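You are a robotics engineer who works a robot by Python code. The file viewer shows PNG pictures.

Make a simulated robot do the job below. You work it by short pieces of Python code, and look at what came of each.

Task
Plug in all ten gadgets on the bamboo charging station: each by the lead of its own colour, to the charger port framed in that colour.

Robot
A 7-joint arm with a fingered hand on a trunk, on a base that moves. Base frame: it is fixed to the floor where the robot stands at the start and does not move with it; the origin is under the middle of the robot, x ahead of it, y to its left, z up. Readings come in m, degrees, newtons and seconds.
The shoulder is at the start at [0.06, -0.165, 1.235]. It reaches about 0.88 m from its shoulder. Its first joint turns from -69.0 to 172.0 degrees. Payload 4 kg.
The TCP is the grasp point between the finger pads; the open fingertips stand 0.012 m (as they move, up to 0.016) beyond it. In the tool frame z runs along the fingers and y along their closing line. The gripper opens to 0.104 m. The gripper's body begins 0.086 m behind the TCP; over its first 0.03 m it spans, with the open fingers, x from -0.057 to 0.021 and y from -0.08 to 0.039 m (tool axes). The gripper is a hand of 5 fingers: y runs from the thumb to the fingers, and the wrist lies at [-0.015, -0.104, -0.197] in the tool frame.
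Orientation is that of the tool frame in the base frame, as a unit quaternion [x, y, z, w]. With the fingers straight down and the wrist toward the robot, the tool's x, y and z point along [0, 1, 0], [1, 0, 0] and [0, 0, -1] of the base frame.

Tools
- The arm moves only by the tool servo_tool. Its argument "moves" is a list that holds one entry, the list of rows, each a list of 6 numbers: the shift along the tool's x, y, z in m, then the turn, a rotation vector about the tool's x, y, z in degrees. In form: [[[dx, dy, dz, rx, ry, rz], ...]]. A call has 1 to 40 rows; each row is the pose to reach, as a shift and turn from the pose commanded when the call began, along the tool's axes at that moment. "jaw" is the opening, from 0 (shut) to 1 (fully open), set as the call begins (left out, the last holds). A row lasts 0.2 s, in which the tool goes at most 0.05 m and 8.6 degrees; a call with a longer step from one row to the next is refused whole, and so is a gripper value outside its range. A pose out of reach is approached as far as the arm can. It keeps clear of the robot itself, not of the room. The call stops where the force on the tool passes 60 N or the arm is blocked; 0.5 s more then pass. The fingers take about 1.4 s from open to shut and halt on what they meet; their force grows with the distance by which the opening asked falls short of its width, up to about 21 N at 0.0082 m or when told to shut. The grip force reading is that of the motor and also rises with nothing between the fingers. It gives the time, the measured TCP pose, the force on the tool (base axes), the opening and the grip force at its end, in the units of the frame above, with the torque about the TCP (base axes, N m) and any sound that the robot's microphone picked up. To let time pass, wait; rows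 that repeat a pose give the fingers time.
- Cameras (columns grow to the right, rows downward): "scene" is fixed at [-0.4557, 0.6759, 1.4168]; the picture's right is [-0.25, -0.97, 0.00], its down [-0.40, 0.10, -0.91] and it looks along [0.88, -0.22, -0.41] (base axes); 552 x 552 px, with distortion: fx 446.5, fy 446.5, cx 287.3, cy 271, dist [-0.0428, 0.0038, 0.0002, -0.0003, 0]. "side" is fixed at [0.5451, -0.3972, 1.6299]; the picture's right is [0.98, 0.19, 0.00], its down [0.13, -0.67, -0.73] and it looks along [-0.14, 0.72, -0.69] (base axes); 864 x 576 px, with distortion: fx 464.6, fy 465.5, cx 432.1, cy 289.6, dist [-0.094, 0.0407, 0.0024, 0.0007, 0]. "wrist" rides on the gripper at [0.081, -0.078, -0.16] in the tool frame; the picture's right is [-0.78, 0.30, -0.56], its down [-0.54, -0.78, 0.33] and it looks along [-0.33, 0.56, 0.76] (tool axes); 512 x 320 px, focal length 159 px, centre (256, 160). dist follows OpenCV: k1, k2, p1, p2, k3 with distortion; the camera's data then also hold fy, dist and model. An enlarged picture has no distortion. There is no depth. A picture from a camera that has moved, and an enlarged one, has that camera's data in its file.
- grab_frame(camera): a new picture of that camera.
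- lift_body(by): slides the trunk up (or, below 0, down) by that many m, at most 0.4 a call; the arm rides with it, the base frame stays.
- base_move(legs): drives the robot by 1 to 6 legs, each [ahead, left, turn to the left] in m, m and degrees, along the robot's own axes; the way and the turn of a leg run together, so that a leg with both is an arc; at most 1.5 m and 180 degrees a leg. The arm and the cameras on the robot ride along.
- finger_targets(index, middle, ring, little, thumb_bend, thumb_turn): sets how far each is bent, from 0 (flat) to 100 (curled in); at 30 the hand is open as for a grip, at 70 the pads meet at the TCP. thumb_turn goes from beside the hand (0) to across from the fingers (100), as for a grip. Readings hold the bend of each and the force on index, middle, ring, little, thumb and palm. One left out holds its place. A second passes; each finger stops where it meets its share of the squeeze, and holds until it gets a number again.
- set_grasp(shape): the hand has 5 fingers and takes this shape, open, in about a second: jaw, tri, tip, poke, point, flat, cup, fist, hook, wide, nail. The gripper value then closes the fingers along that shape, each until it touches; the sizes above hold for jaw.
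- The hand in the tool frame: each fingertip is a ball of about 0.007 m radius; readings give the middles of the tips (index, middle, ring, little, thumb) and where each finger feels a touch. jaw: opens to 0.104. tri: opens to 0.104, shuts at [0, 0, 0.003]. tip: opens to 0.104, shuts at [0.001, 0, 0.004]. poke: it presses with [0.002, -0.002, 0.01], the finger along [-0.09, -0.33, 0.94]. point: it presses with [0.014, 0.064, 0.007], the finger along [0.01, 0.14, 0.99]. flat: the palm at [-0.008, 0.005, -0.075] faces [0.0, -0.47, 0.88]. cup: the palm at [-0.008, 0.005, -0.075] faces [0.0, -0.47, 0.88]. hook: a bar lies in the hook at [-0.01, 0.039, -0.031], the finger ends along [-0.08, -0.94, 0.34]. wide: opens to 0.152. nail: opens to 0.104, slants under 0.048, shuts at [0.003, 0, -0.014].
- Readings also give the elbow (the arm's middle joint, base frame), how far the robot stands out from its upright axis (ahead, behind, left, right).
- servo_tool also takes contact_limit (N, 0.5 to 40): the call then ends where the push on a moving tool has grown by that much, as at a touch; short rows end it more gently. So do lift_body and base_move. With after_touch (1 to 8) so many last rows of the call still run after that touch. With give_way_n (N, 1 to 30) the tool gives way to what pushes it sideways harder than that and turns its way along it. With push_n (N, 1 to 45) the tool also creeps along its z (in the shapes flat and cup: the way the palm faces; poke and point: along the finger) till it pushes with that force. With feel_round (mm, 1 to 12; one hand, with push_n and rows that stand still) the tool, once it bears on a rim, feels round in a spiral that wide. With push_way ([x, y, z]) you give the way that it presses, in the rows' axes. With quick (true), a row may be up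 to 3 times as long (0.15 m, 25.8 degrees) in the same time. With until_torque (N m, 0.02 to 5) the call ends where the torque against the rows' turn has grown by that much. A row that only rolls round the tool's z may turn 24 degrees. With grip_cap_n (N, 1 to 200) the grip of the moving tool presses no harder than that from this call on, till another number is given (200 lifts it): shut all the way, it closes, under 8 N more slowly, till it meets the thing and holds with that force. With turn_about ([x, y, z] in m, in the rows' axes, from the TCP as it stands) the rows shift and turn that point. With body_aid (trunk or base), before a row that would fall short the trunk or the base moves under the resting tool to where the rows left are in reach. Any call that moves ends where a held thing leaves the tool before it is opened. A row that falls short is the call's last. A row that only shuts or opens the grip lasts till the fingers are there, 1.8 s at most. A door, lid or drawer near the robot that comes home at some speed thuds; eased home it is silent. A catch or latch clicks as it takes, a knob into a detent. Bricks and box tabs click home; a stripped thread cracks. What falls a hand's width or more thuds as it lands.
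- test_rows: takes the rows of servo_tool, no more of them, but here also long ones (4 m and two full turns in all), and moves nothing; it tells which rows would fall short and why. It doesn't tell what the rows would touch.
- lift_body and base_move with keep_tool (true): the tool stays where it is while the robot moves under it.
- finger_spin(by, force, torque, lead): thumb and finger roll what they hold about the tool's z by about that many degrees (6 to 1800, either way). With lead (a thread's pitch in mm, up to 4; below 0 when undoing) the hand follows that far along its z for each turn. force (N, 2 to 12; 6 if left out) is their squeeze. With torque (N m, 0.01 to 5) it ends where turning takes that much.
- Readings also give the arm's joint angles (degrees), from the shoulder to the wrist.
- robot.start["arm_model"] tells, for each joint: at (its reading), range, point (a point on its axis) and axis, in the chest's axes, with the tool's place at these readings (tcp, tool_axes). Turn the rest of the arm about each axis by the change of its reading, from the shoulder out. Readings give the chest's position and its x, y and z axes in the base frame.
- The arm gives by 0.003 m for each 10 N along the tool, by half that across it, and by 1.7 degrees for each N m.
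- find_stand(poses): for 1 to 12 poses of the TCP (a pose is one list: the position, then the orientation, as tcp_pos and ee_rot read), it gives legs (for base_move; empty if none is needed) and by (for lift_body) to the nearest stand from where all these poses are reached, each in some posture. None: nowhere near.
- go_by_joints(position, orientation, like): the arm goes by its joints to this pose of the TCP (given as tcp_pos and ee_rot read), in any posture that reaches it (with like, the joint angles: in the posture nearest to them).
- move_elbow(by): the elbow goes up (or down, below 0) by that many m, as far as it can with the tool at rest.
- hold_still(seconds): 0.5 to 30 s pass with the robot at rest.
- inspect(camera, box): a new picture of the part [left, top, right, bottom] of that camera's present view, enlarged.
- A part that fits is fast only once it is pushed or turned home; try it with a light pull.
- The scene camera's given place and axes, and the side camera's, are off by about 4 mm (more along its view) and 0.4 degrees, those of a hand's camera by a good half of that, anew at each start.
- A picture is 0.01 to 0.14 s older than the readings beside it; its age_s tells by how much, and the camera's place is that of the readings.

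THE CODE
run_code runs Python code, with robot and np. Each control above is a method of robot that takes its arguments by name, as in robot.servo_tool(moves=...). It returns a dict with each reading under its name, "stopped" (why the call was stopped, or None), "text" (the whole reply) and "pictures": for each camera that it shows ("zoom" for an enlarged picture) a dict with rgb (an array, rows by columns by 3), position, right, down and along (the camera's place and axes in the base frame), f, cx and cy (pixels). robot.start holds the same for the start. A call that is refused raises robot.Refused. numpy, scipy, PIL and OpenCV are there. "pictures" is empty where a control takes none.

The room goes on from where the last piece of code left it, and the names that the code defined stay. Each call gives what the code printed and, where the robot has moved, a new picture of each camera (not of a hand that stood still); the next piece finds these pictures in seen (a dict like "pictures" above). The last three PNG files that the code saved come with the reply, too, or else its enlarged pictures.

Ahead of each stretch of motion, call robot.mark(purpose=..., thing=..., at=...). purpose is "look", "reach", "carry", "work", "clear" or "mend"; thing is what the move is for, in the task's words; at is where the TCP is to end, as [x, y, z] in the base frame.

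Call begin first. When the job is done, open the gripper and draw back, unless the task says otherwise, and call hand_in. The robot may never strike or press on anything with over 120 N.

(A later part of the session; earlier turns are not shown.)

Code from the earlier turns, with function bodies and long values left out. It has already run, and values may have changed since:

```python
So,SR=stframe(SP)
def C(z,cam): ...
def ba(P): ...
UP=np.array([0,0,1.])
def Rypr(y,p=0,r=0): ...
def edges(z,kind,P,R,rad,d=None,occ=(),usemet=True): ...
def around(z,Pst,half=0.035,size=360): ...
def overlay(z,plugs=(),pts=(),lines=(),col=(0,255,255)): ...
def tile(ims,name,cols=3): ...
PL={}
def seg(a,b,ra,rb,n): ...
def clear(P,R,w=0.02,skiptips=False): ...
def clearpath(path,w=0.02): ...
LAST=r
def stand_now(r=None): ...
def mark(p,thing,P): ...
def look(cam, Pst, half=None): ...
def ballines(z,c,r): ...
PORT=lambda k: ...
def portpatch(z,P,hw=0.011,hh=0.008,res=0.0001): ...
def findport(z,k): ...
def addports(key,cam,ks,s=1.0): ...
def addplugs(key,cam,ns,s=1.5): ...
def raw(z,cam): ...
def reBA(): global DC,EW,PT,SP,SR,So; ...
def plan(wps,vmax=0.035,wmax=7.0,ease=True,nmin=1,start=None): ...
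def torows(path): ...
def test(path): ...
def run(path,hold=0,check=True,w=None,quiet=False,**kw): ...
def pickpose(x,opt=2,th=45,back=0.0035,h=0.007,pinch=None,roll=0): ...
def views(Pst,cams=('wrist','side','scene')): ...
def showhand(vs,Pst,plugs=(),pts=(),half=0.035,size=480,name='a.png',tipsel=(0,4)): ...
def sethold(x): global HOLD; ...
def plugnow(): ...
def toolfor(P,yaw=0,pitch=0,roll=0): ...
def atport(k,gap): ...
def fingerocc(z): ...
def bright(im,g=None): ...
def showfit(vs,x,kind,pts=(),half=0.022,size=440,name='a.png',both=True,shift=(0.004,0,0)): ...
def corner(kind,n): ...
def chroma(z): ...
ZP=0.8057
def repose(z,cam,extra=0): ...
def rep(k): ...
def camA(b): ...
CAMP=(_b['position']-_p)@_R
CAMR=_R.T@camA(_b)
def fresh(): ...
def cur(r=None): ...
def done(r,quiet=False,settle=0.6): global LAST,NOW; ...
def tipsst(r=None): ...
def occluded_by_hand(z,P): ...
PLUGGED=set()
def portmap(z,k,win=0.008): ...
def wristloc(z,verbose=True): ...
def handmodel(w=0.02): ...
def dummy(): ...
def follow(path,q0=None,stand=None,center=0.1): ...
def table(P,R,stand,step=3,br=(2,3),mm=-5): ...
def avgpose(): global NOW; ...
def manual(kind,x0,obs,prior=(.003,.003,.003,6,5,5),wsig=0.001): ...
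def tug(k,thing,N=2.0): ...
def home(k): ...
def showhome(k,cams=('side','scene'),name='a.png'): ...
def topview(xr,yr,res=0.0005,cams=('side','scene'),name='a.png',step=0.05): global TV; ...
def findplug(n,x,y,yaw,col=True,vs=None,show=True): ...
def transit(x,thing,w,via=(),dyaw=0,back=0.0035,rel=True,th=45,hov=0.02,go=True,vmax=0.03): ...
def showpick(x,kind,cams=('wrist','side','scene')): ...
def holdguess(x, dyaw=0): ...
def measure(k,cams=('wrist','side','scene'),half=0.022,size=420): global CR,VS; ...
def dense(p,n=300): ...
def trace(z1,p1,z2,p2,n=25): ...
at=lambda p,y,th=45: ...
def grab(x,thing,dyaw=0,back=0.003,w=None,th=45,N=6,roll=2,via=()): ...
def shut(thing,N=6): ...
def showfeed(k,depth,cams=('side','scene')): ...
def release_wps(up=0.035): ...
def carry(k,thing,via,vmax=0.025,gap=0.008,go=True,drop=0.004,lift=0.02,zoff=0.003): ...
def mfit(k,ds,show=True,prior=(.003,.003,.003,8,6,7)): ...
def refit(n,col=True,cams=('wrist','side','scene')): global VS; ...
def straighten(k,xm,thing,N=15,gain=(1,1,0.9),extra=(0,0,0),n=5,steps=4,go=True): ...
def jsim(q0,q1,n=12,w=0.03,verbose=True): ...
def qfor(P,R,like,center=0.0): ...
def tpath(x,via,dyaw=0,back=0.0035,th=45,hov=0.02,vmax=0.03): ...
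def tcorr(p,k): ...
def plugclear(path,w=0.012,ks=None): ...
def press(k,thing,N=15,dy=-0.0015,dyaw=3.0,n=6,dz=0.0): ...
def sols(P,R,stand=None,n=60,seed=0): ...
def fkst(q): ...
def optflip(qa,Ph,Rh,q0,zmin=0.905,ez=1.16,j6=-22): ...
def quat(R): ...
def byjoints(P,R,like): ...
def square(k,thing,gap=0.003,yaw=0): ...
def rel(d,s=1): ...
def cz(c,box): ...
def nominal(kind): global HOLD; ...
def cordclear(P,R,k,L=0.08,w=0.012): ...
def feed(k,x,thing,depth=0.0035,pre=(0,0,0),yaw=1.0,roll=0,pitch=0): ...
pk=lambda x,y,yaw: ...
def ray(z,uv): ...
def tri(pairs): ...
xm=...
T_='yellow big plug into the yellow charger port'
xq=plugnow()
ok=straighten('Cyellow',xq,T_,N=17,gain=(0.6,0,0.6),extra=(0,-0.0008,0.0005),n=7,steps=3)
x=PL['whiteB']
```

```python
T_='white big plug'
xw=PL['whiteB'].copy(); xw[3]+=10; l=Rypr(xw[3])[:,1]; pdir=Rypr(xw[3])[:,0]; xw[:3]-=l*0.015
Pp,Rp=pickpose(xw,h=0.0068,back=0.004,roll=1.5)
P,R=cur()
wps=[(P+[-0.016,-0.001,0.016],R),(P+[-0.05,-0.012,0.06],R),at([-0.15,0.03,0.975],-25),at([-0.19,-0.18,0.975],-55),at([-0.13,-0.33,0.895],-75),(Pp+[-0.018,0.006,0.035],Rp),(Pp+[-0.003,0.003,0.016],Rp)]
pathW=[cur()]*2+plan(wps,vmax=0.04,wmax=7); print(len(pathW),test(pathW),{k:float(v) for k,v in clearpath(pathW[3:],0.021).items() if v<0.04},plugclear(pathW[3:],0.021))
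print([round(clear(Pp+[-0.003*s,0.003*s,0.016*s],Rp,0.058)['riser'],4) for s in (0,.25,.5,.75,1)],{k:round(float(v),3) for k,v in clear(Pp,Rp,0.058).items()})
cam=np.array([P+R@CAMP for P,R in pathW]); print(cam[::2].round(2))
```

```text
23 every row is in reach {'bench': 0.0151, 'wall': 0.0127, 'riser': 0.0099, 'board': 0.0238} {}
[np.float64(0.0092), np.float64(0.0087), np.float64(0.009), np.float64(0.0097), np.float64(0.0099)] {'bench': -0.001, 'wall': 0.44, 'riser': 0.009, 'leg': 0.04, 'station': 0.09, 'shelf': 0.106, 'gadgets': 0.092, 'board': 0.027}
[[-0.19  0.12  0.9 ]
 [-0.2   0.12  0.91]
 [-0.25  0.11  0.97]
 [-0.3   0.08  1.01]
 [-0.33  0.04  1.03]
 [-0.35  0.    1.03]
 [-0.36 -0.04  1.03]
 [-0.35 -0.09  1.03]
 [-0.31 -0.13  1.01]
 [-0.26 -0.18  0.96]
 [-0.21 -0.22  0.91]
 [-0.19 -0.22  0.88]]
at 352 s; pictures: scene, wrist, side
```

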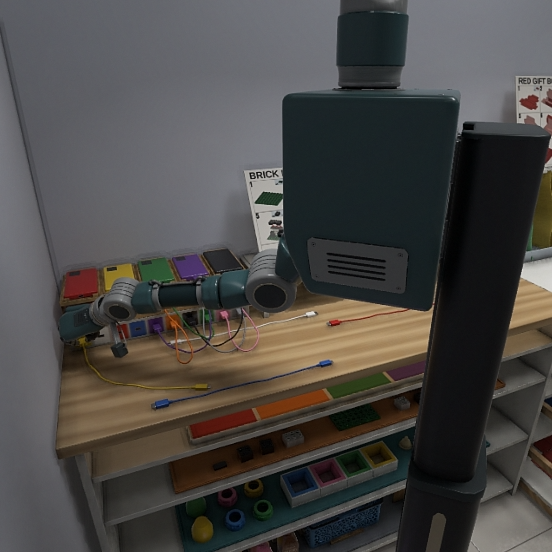

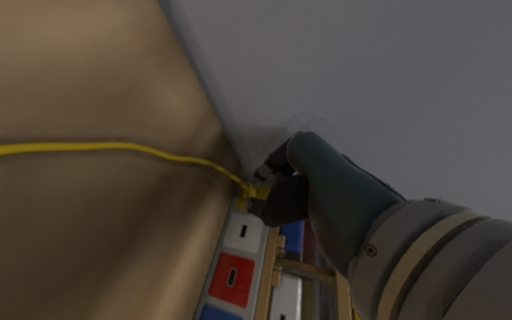

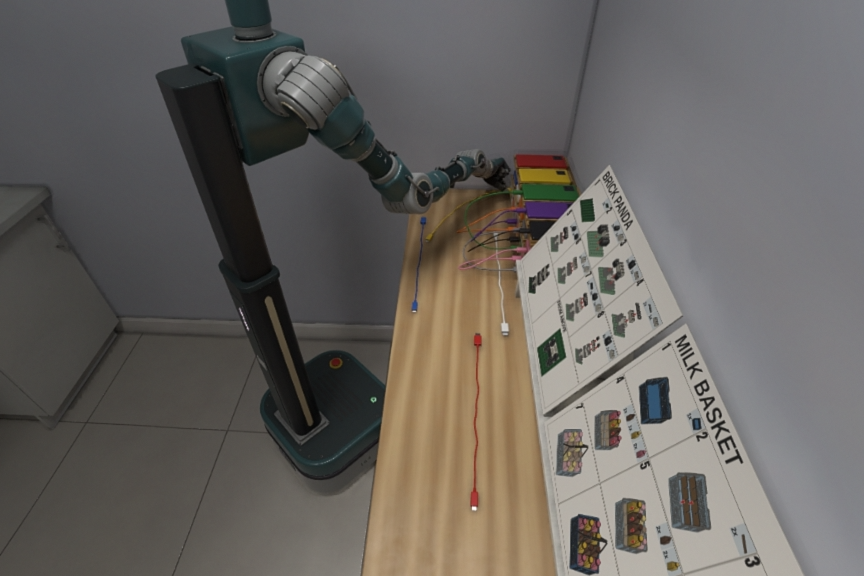

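```python
P,R=cur(); w1=[(P+[-0.016,-0.002,0.016],R),(P+[-0.055,-0.025,0.06],R)]
mark('clear','yellow big plug',w1[-1][0]); run([cur()]*2+plan(w1,vmax=0.03,ease=False,nmin=3),w=0.021,quiet=True)
pathW=plan(wps[2:],vmax=0.04,wmax=7); print({k:float(v) for k,v in clearpath(pathW,0.058).items() if v<0.04},plugclear(pathW,0.058))
mark('reach',T_,Pp); run(pathW,w=0.058); avgpose()
print({k:round(float(v),4) for k,v in clear(*cur(),0.058).items() if v<0.04})
VS=[]
for c in ('wrist','side','scene'):
    z=look(c,PL['whiteB'][:3])
    if c=='wrist':
        P,R=cur(); A=SR@R@CAMR; z.update(position=ba(P+R@CAMP),right=A[:,0],down=A[:,1],along=A[:,2]); z=C(z,'wrist')
    VS.append(z)
T=tipsst(); print(T[[0,4]],LAST['fingertips']); tile([overlay(b,[('B',PL['whiteB'])],lines=[ballines(b,t,.007) for t in T[[0,4]]]) for b in [around(z,PL['whiteB'][:3]+[-0.01,0.01,.015],0.05,400) for z in VS]],'a.png',4)
```

```text
{'bench': 0.0151, 'wall': 0.0392, 'riser': 0.0099, 'board': 0.0238} {}
t 360.1 | P [-0.0735 -0.3768  0.8296] (settled [1.9 0.9 0.3] ) F [0.8 0.4 0.3] w 0.0564 grip 0.1 q [-25  23   8 106 -33 -76  33] elb [-0.43 -0.49  1.04]
    off mm [4.2 0.2 2.7] deg [ 0.  -0.1 -0.1]
{'bench': 0.0176, 'riser': 0.0066, 'leg': 0.0377, 'board': 0.0202}
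[[-0.0385 -0.3741  0.8278]
 [-0.1109 -0.3851  0.8267]] [[-0.0004, 0.0359, 0.0041], [-0.0079, -0.0047, -0.0461], [-0.0254, -0.0066, -0.055], [-0.0356, -0.0089, -0.0624], [0.0002, -0.0373, 0.0022]]
at 360 s; pictures: scene, wrist, side, a.png
```

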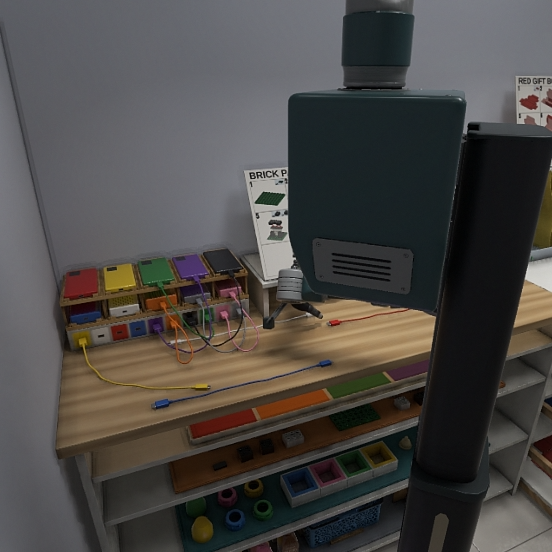

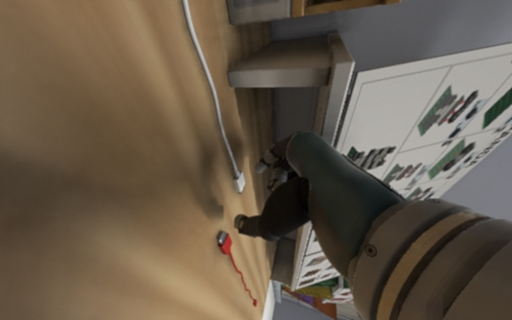

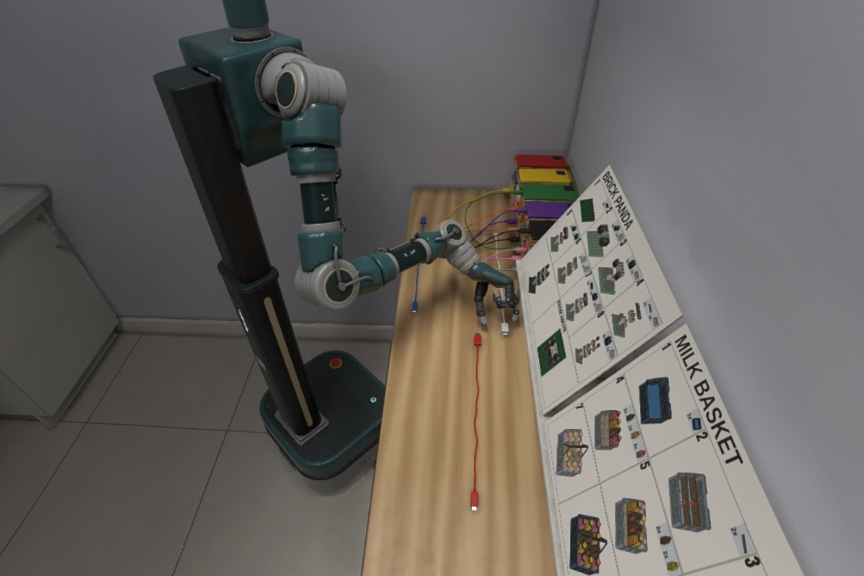

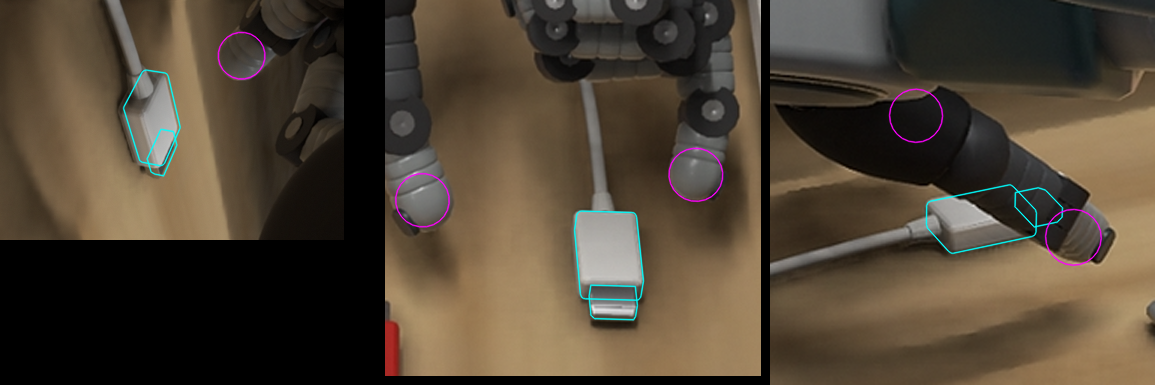

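```python
path=plan([(Pp+[0,0,0.008],Rp),(Pp+[0,0,0.001],Rp)],vmax=0.008,wmax=5)
mark('reach',T_,Pp); run(path,quiet=True); avgpose(); print('near:',((cur()[0]-Pp)*1000).round(1),'F',(np.array(LAST['ft_force'])@SR).round(1),tipsst()[[0,4],2])
P,R=cur(); run([(P,R)],hold=3,check=False,quiet=True,w=0.023,push_n=4,push_way=[float(a) for a in -UP@R]); avgpose(); print('down:',((cur()[0]-Pp)*1000).round(1),'F',(np.array(LAST['ft_force'])@SR).round(1),'tips',tipsst()[[0,4]],'ff',LAST['finger forces'],LAST['fingertips'][0],LAST['fingertips'][4])
PL['whiteB']=xw.copy(); PL['whiteB'][:3]+=l*0.003
xf=refit('whiteB',False,('wrist','side'))
```

```text
near: [-1.  -0.5  0.5] F [-0.3  0.2  1. ] [0.8097 0.8087]
    mean force: [0.33, 0.34, 2.64]
down: [-0.2  1.2 -0.1] F [1.5 0.9 4. ] tips [[-0.0544 -0.3781  0.8084]
 [-0.0933 -0.385   0.8104]] ff [0.1, 0.0, 0.0, 0.1, 4.0, 0.0] [0.0, 0.0203, 0.0042] [-0.0022, -0.0191, 0.0019]
whiteB [ -0.0716  -0.3858   0.8057 -79.905    0.       0.    ] -> [ -0.0743  -0.3834   0.8057 -80.5028   0.       0.    ] [16, 11] 0.36
at 363 s; pictures: scene, wrist, side, a.png
```

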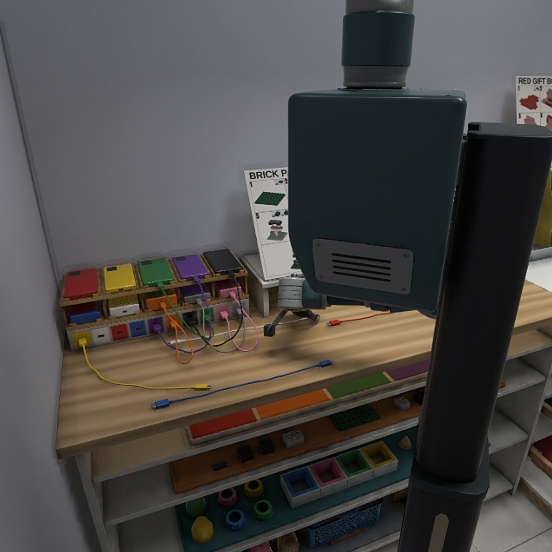

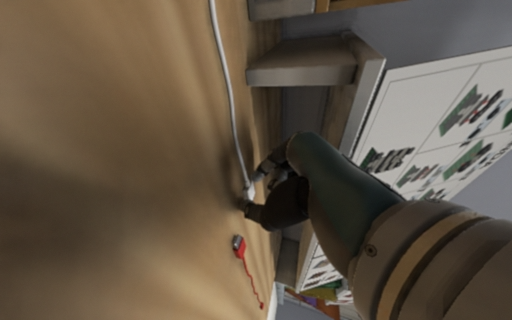

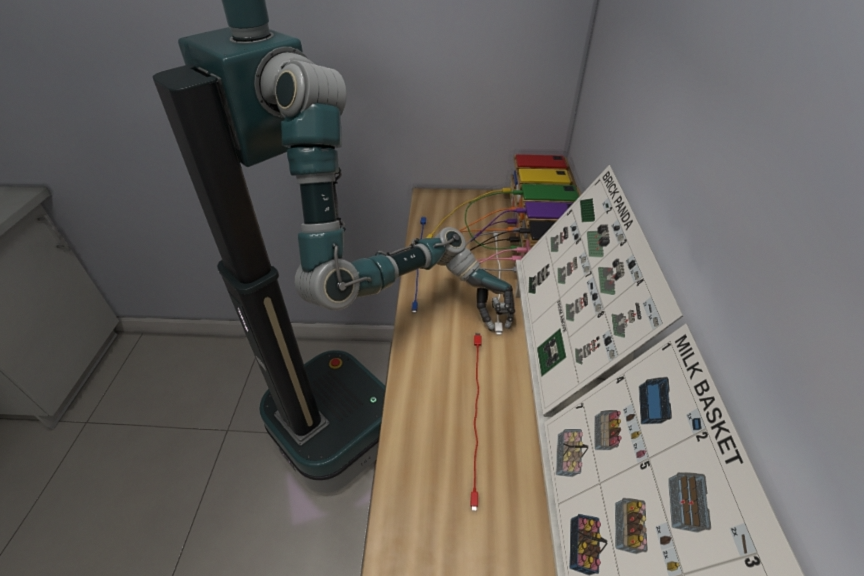

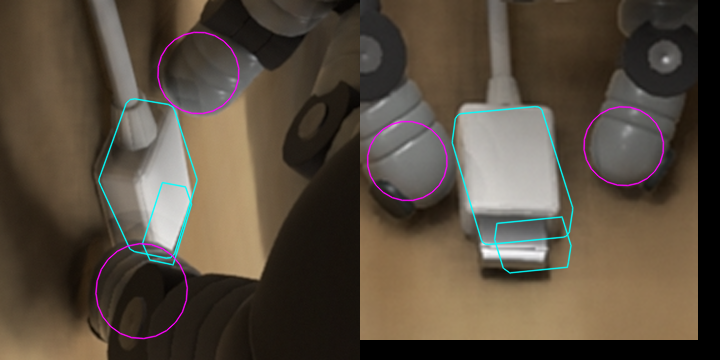

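```python
PL['whiteB']=np.array([-0.0755,-0.382,ZP,-90,0,0]); xf=refit('whiteB',False,('side',))
for dy_ in (6,8,10):
    xp=xf.copy(); xp[3]+=dy_; Pq,Rq=pickpose(xp,h=0.0068,back=0.0035,roll=2); print(dy_,((Pq-cur()[0])*1000).round(1),round(clear(Pq,Rq,0.02)['riser'],4))
```

```text
whiteB [ -0.0755  -0.382    0.8057 -90.       0.       0.    ] -> [ -0.0752  -0.3822   0.8057 -89.789    0.       0.    ] [18] 0.23
6 [0.2 2.4 0.1] 0.0074
8 [-0.   2.4  0.1] 0.0088
10 [-0.3  2.4  0.1] 0.0103
at 363 s; pictures: a.png
```

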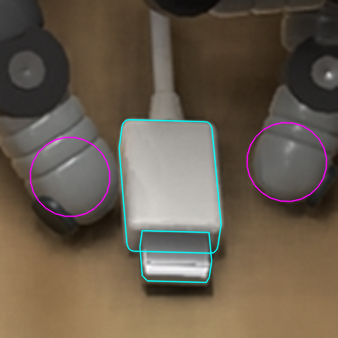

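```python
xp=xf.copy(); xp[3]+=6; Pq,Rq=pickpose(xp,h=0.0068,back=0.0035,roll=2); P,R=cur()
mark('reach',T_,Pq); run([((P+Pq)/2+[0,0,0.0022],Rq),(Pq+[-0.0003,0,0.002],Rq),(Pq+[-0.0003,0,-0.0003],Rq)],quiet=True); avgpose(); print(((cur()[0]-Pq)*1000).round(1),(np.array(LAST['ft_force'])@SR).round(1))
shut(T_); print(holdguess(xf,-2), LAST['fingertips'][0],LAST['fingertips'][4],[l for l in LAST['text'].split('\n') if l.startswith('touch')])
showfit([look(c,xf[:3]) for c in ('side',)],plugnow(),'B',[],both=True,size=300,name='b.png')
topview((-0.33,0.0),(-0.5,0.24),0.0008,('side','scene'))
```

```text
[-0.4 -1.  -0.1] [0.2 0.8 7.7]
    mean force: [1.38, -0.13, 5.52]
shut: grip 20.9 ff [26.0, 0.0, 0.0, 0.0, 20.0, 0.1] tips z [0.8077 0.81  ] apart 0.0252 F [1.7 0.5 6.8]
[ -0.0724  -0.3819   0.8057 -85.6579   0.       0.    ] [0.0008, 0.0129, 0.0045] [-0.0014, -0.0121, 0.002] ['touch: [[0.0011, 0.0105, 0.0062], -, -, -, [-0.0015, -0.0081, 0.0032]]']
at 367 s; pictures: scene, wrist, side, b.png, a.png
```

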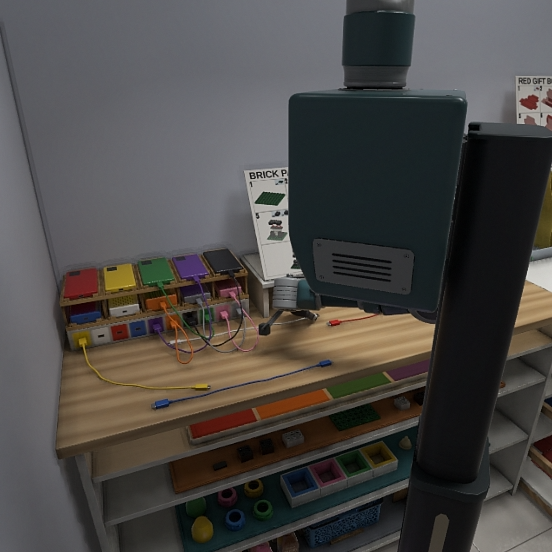

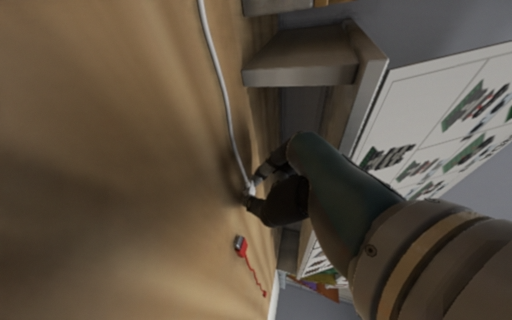

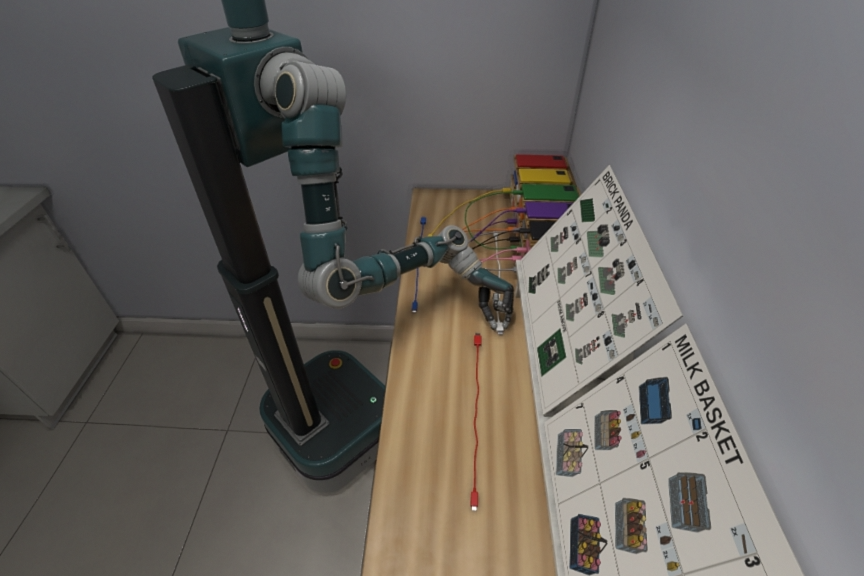

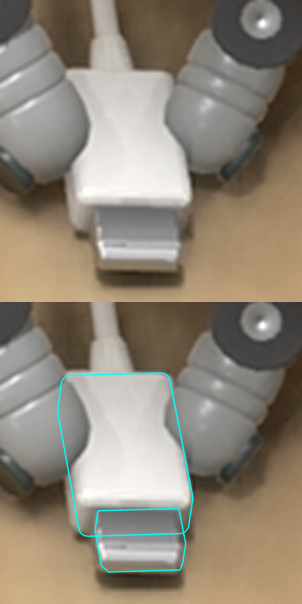

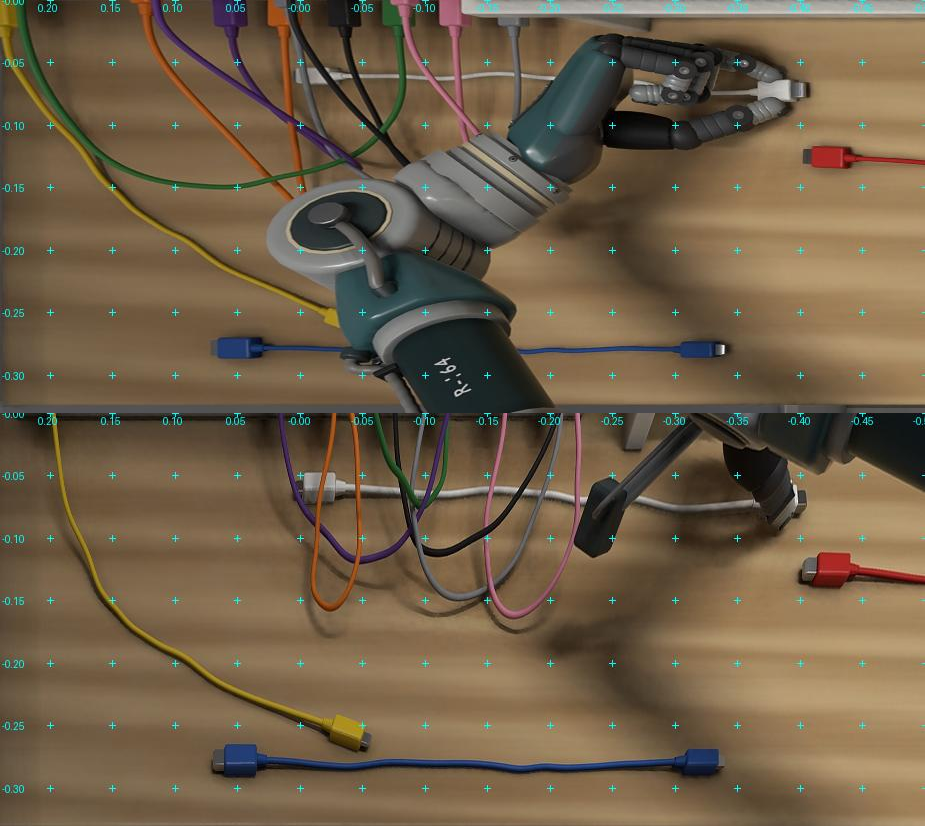

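```python
x0=plugnow()
viaW1=[([-0.083,-0.392,0.822],-84),([-0.098,-0.50,0.845],-82),([-0.10,-0.595,0.92],-78),([-0.085,-0.60,1.06],-62),([-0.095,-0.56,1.175],-25),([-0.15,-0.45,1.185],25),([-0.175,-0.32,1.17],58)]
viaW1b=[([-0.178,-0.18,1.15],65),([-0.183,-0.02,1.10],67),([-0.185,0.10,1.068],64)]
viaW2=[([-0.18,0.165,1.068],58),([-0.14,0.165,0.98],36),([-0.095,0.157,0.90],14)]
wa=[toolfor(p,y) for p,y in viaW1]; wb=[toolfor(p,y) for p,y in viaW1b]; wc=[toolfor(p,y) for p,y in viaW2+[(atport('Cwhite',0.01),0),(home('Cwhite')[:3],0)]]
print(test(wa+wb+wc)); pa=plan(wa,vmax=0.03,wmax=6.5); print(len(pa),test(pa),{k:float(v) for k,v in clearpath(pa,0.012).items() if v<0.05},[round(float(clear(*a,0.012)['riser']),3) for a in pa[:14]])
```

```text
every row is in reach
34 every row is in reach {'bench': 0.0113, 'riser': 0.0135, 'leg': 0.0462, 'board': 0.0274} [0.014, 0.021, 0.025, 0.028, 0.028, 0.026, 0.026, 0.031, 0.041, 0.053, 0.071, 0.096, 0.123, 0.149]
at 367 s; pictures: scene, wrist, side
```

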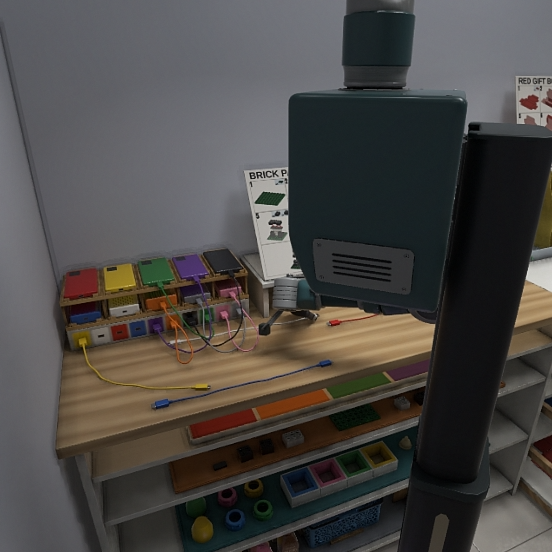

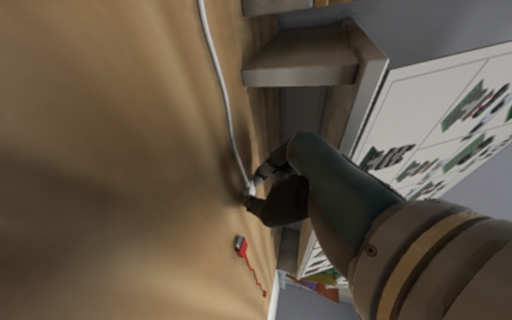

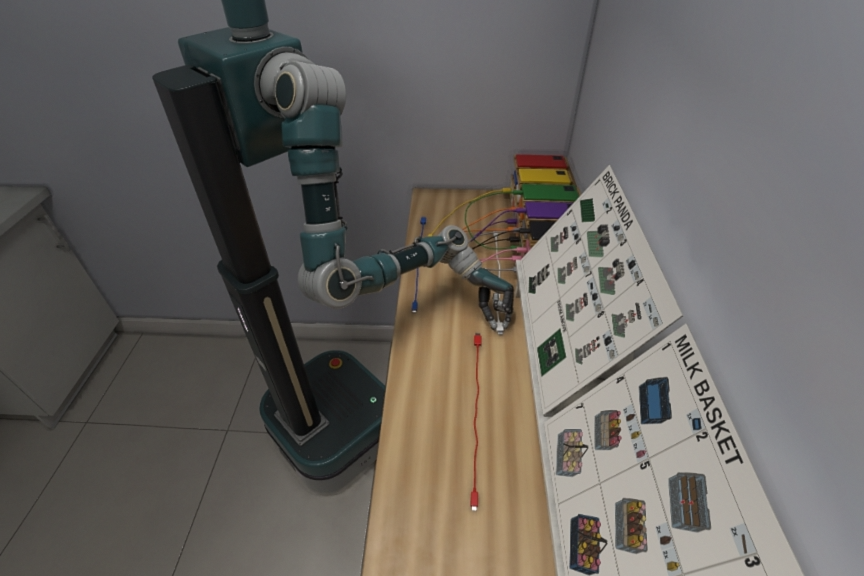

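```python
mark('carry',T_,toolfor(atport('Cwhite',0.008))[0]); run(plan(wa[:3],vmax=0.028,wmax=6.5)); avgpose(); print(plugnow(),LAST['finger forces'],LAST['fingertips'][0],LAST['fingertips'][4])
tile([cz('scene',[200,280,350,370])],'a.png',1)
```

```text
t 369.4 | P [-0.1024 -0.5938  0.9211] (settled [ 1.1 -0.6  0.1] ) F [-0.6 -0.6 -1. ] w 0.0097 grip 8.9 q [-58  20  43 117 -11 -50  21] elb [-0.53 -0.59  1.15]
    off mm [-0.9 -2.5 -4.1] deg [ 0.1  0.2 -0. ]
[ -0.1014  -0.5972   0.9159 -78.0097   0.1068  -0.1753] [8.6, 0.0, 0.0, 0.0, 8.7, 0.0] [0.0008, 0.0129, 0.0045] [-0.0022, -0.0144, 0.0034]
at 370 s; pictures: scene, wrist, side, a.png
```

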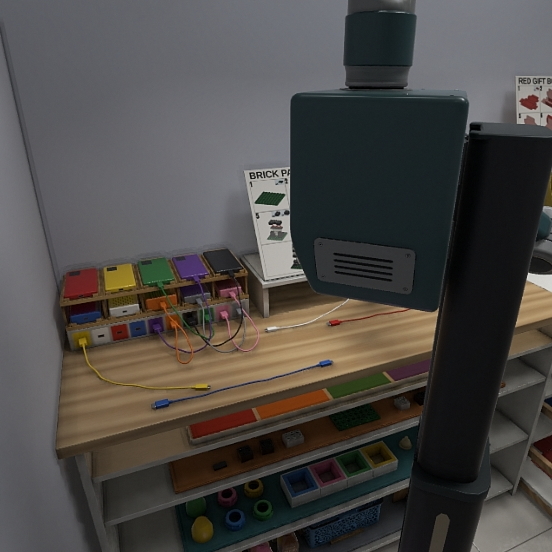

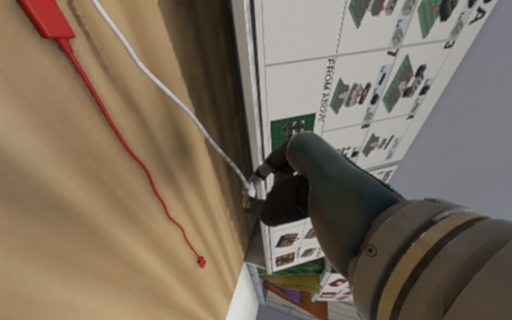

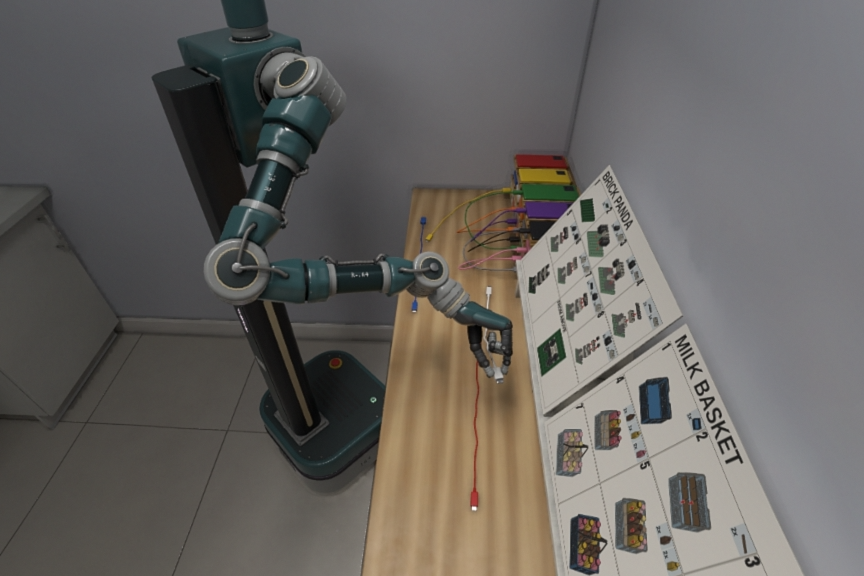

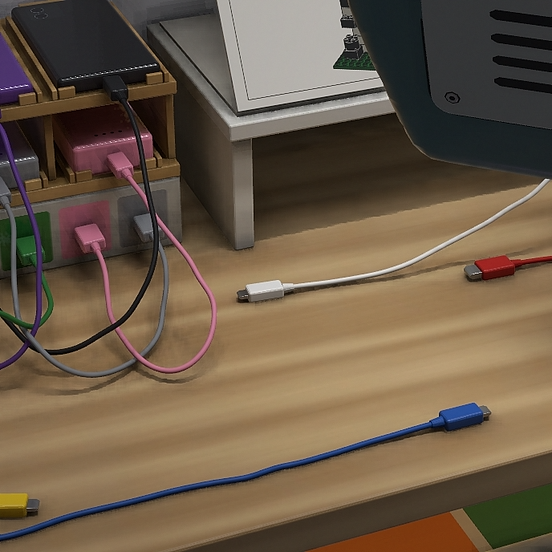

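```python
pa=plan(wa[3:]+wb,vmax=0.033,wmax=6.8); print(len(pa),test(pa[:40]),{k:float(v) for k,v in clearpath(pa,0.012).items() if v<0.05})
run(pa); avgpose(); print(plugnow(),LAST['finger forces'],LAST['fingertips'][0],LAST['fingertips'][4])
topview((-0.33,0.0),(-0.5,0.24),0.0008,('side','scene'))
```

```text
37 every row is in reach {'riser': 0.0499}
t 378.5 | P [-0.1865  0.0991  1.0773] (settled [-0.7  1.5  0.4] ) F [ 0.7  0.7 -0.4] w 0.0102 grip 9.7 q [ 33  47 -35 110  86 -56 -89] elb [-0.18 -0.37  1.14]
    off mm [-0.4  3.   4.1] deg [0.1 0.2 0. ]
[-0.1851  0.1023  1.0719 63.9585 -0.058   0.0962] [8.8, 0.1, 0.0, 0.0, 8.7, 0.0] [0.0009, 0.0134, 0.0038] [-0.0002, -0.0127, 0.0027]
at 379 s; pictures: scene, wrist, side, a.png
```

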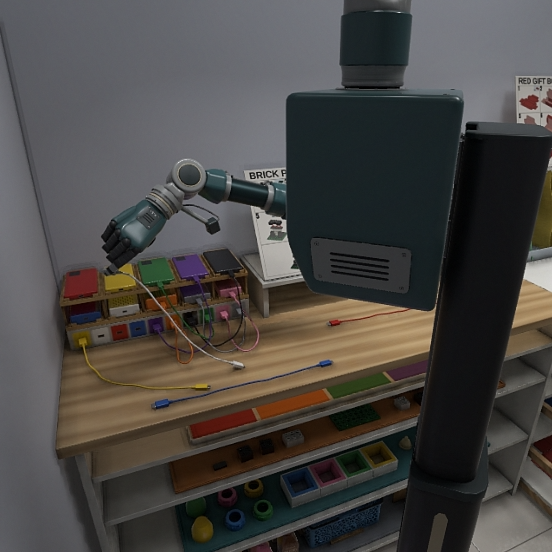

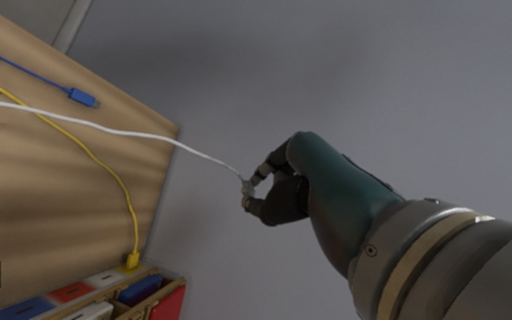

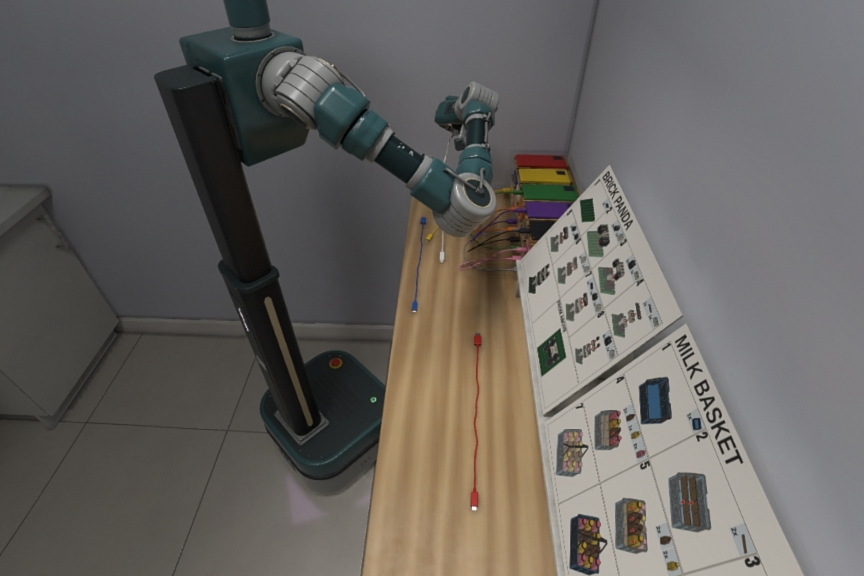

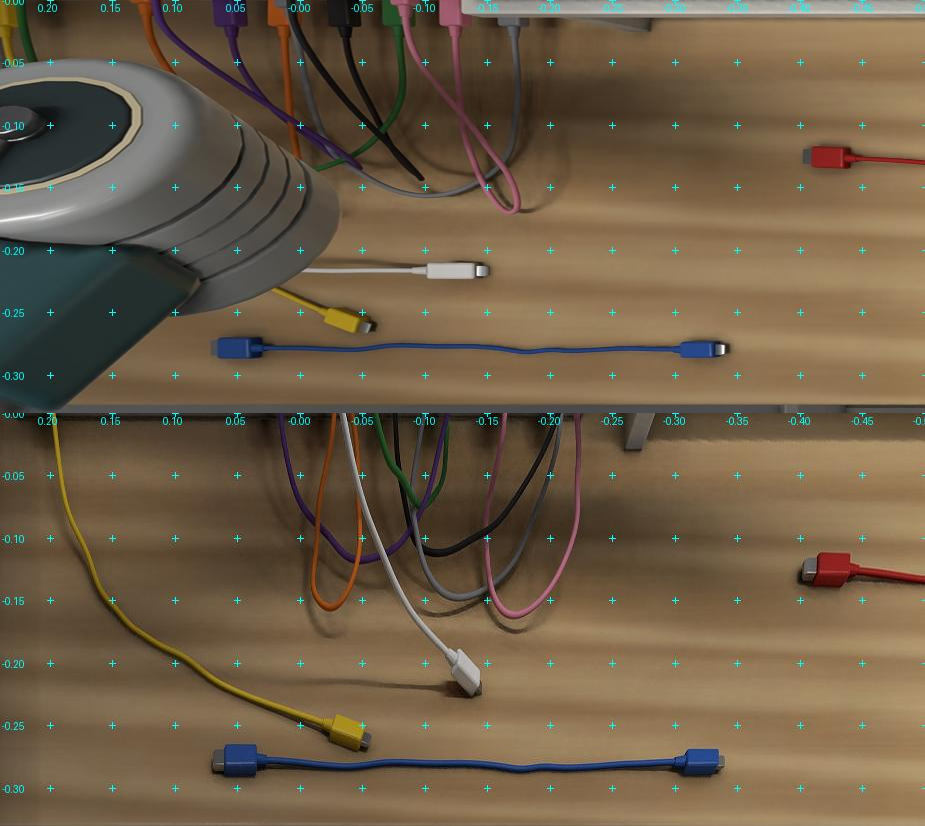

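```python
viaW2=[([-0.19,0.165,1.04],62),([-0.19,0.192,0.96],54),([-0.145,0.185,0.89],34),([-0.092,0.162,0.858],12)]
wps=[toolfor(p,y) for p,y in viaW2]+[toolfor(atport('Cwhite',0.024)+[0,0,0.007],2),toolfor(atport('Cwhite',0.008)+[0,0,0.001])]
pp=plan(wps,vmax=0.025,wmax=6); print(len(pp),test(pp),{k:float(v) for k,v in clearpath(pp,0.012).items() if v<0.05},plugclear(pp))
assert min(clearpath(pp,0.012).values())>0.01
run(pp,hold=1); avgpose(); print(LAST['fingertips'][0],LAST['fingertips'][4]); measure('Cwhite')
```

```text
18 every row is in reach {'bench': 0.0251, 'wall': 0.0366, 'station': 0.0229, 'shelf': 0.0324, 'gadgets': 0.0259} {'Cyellow': 0.0146}
t 382.6 | P [-0.0316  0.1534  0.8338] (settled [1.2 0.4 0.5] ) F [-0.5 -0.2 -0.2] w 0.0101 grip 9.5 q [ 22  10 -21  67  -4 -30 -33] elb [-0.32 -0.24  1.03]
    off mm [ 1.6  0.3 -3.1] deg [0.3 0.2 0.1]
[0.0004, 0.0132, 0.0039] [-0.0003, -0.0141, 0.0023]
   expected [-0.0282  0.154   0.8283  0.0993  0.2015  0.3018] port [-0.      0.1539  0.8307] offsets [0, 428, 856] grip 9.5
at 383 s; pictures: scene, wrist, side, a.png
```

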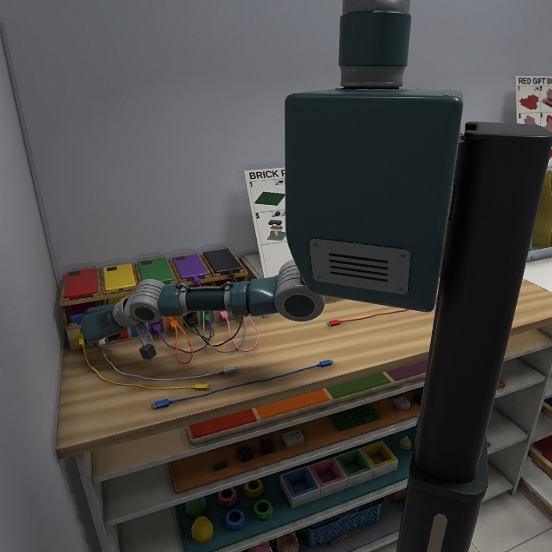

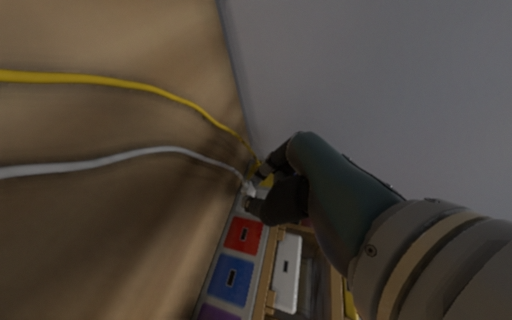

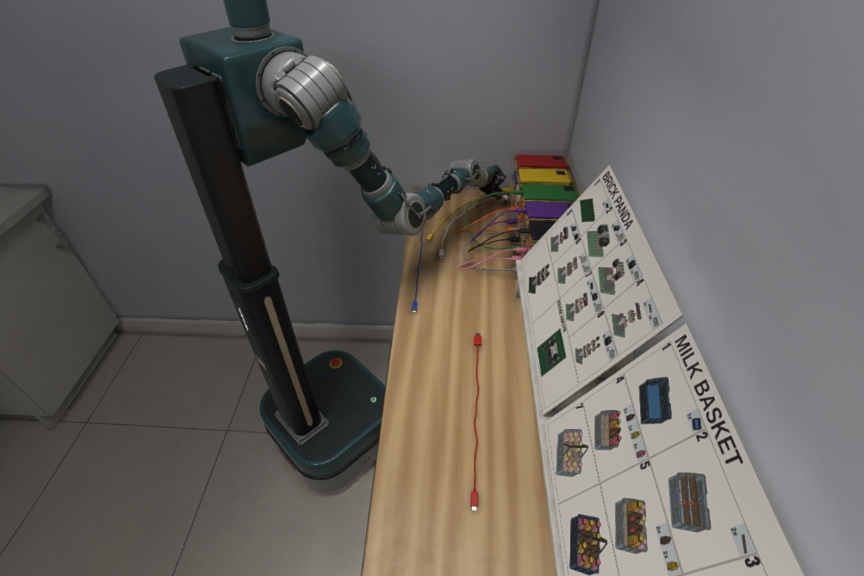

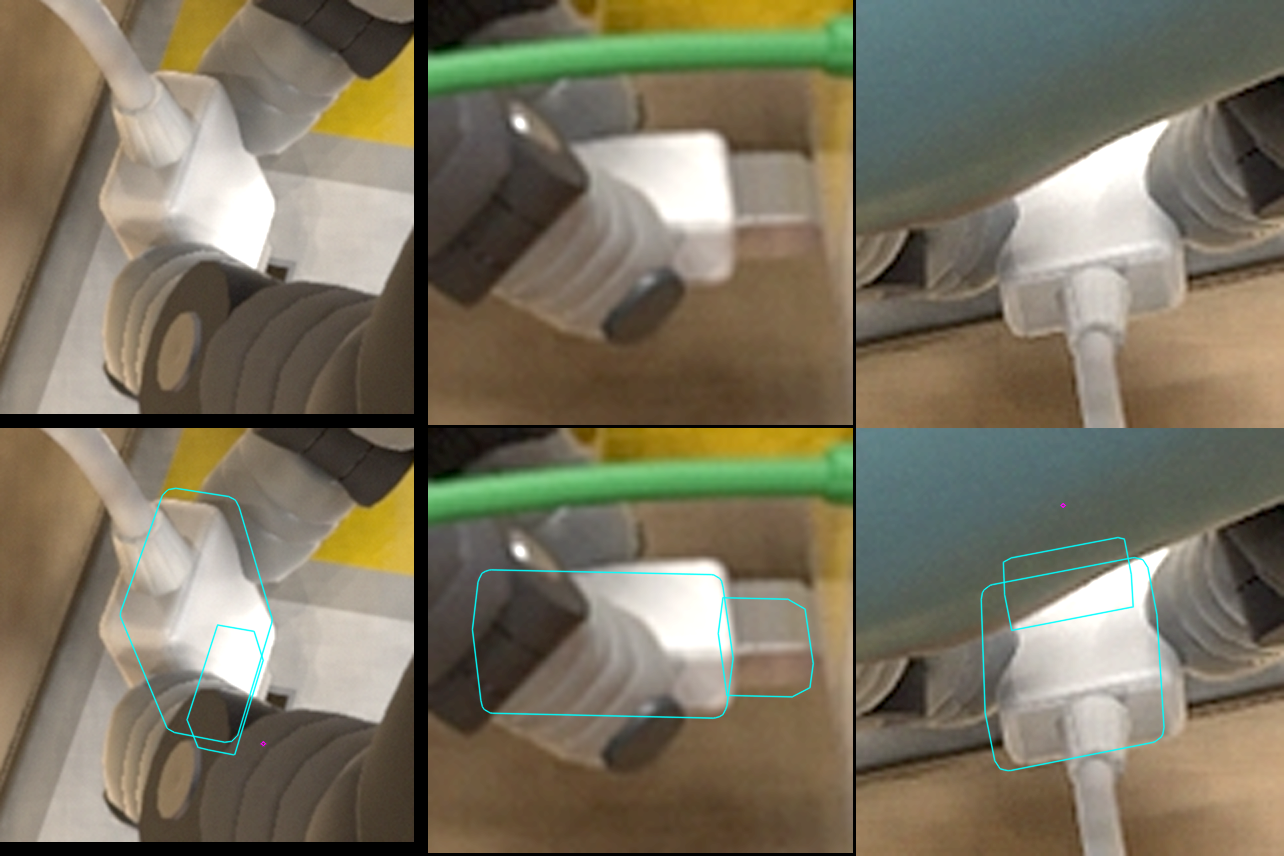

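```python
xm=mfit('Cwhite',[dict(rtl=(220,80),rtr=(170,222),rbr=(98,200),ftl=(275,200)),dict(ftl=(295,131),ftr=(305,213),fbr=(302,282),mtl=(378,153),mtr=(388,218)),dict(rtl=(144,279),rtr=(324,246),rbr=(330,306),rbl=(152,338))],prior=(.003,.003,.003,10,8,10))
```

```text
res [-0.6  1.2 -0.6 -1.9  0.9  1.1  0.7 -0.3 -2.1  0.6 -0.1  1.8  0.4 -1.7  0.2  1.4  0.7 -0.7  3.1 -1.  -3.7  0.9 -3.3  0.3  3.1 -1.2] wrist shift [-0.6 -0.3 -1.1]
   fit [-0.028   0.1526  0.8294  1.9021 -5.2576  3.2119] tip vs port [-7.  -0.5  0.6]
at 383 s; pictures: a.png
```

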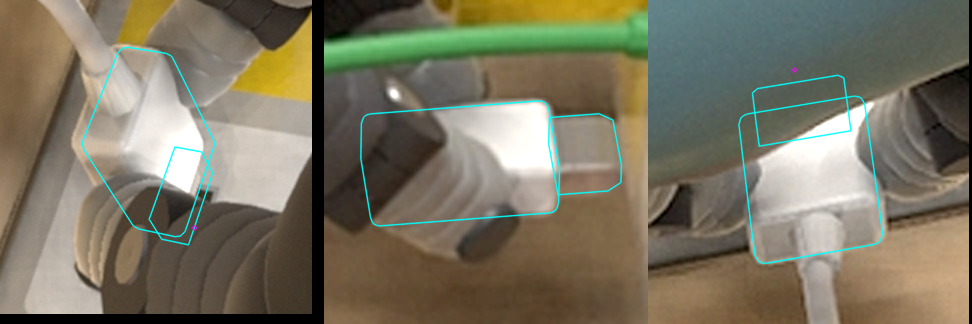

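```python
T_='white big plug into the white charger port'
tip,F=feed('Cwhite',xm,T_,depth=0.0035,yaw=1.5,roll=0,pitch=-1.2,pre=(0,-0.0005,0.0002)); showfeed('Cwhite',0.002)
```

```text
feed: F [-2.7 -0.9  0.4] [0.0, 0.0122, 0.0038] [-0.0012, -0.0138, 0.0036]
   tip vs port mm [0.8 0.2 1.9] (home at 8.5) ypr [ 1.5 -1.2 -0.2] ff 12.2 12.4 tq [-0.01  0.02 -0.03]
at 385 s; pictures: scene, wrist, side, a.png
```

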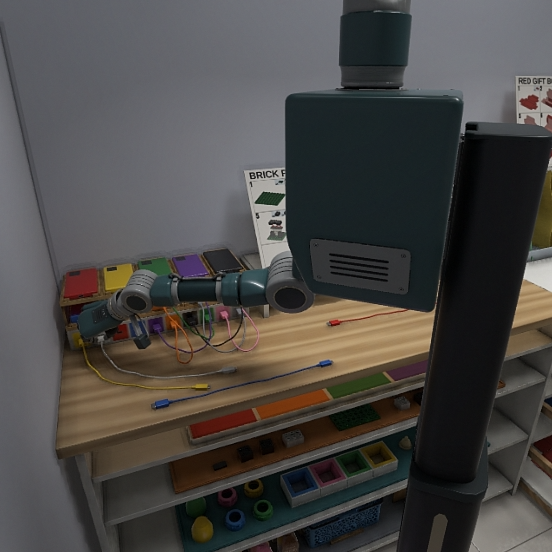

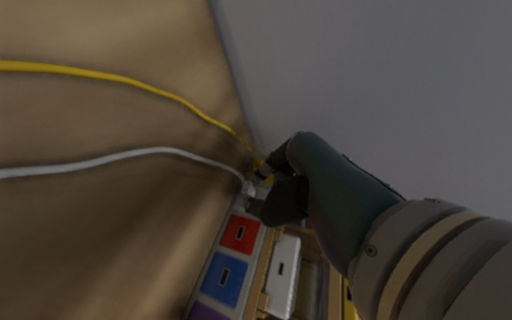

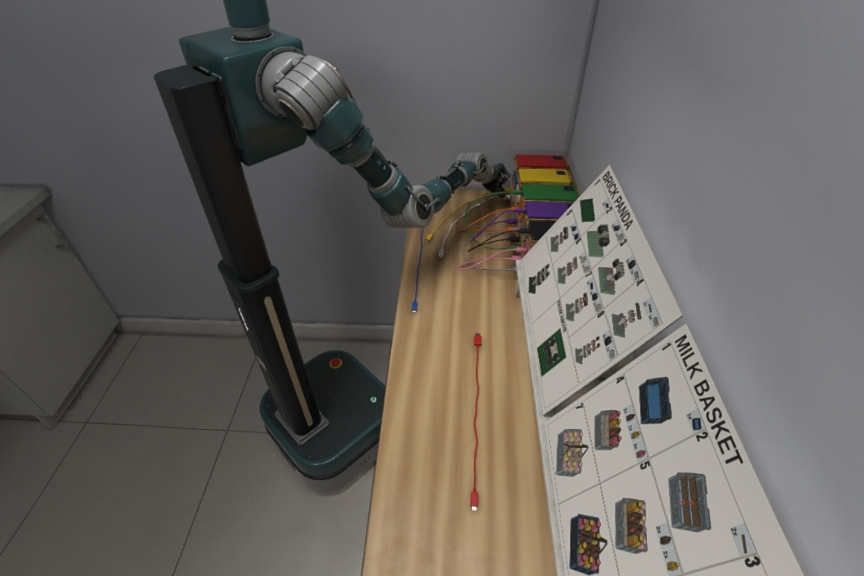

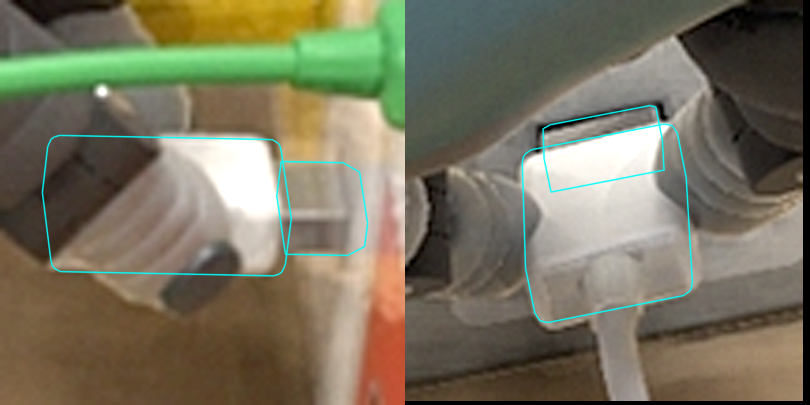

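```python
if press('Cwhite',T_,N=17,dy=-0.0009,dyaw=0.8,n=7,dz=0.0003): tug('Cwhite',T_); PLUGGED.add('Cwhite')
showhome('Cwhite',name='b.png'); print(len(PLUGGED))
topview((-0.33,0.0),(-0.5,0.24),0.0008,('side','scene'))
```

```text
mean force: [-11.54, -3.4, 1.94] / heard: snap
   press: F [-15.9  -3.6   2.5]
   tip vs port mm [12.2  1.9  1.6] (home at 8.5) ypr [ 2.2 -0.7 -0.1] ff 21.0 24.5 tq [-0.04  0.06 -0.04]
    mean force: [-1.5, 0.45, -0.01]
   tug: F [ 4.5  1.  -1.7]
   tip vs port mm [ 7.  -1.6  0.9] (home at 8.5) ypr [ 2.  -1.2  0. ] ff 19.2 17.5 tq [ 0.07  0.01 -0.04]
14
at 389 s; pictures: scene, wrist, side, b.png, a.png
```

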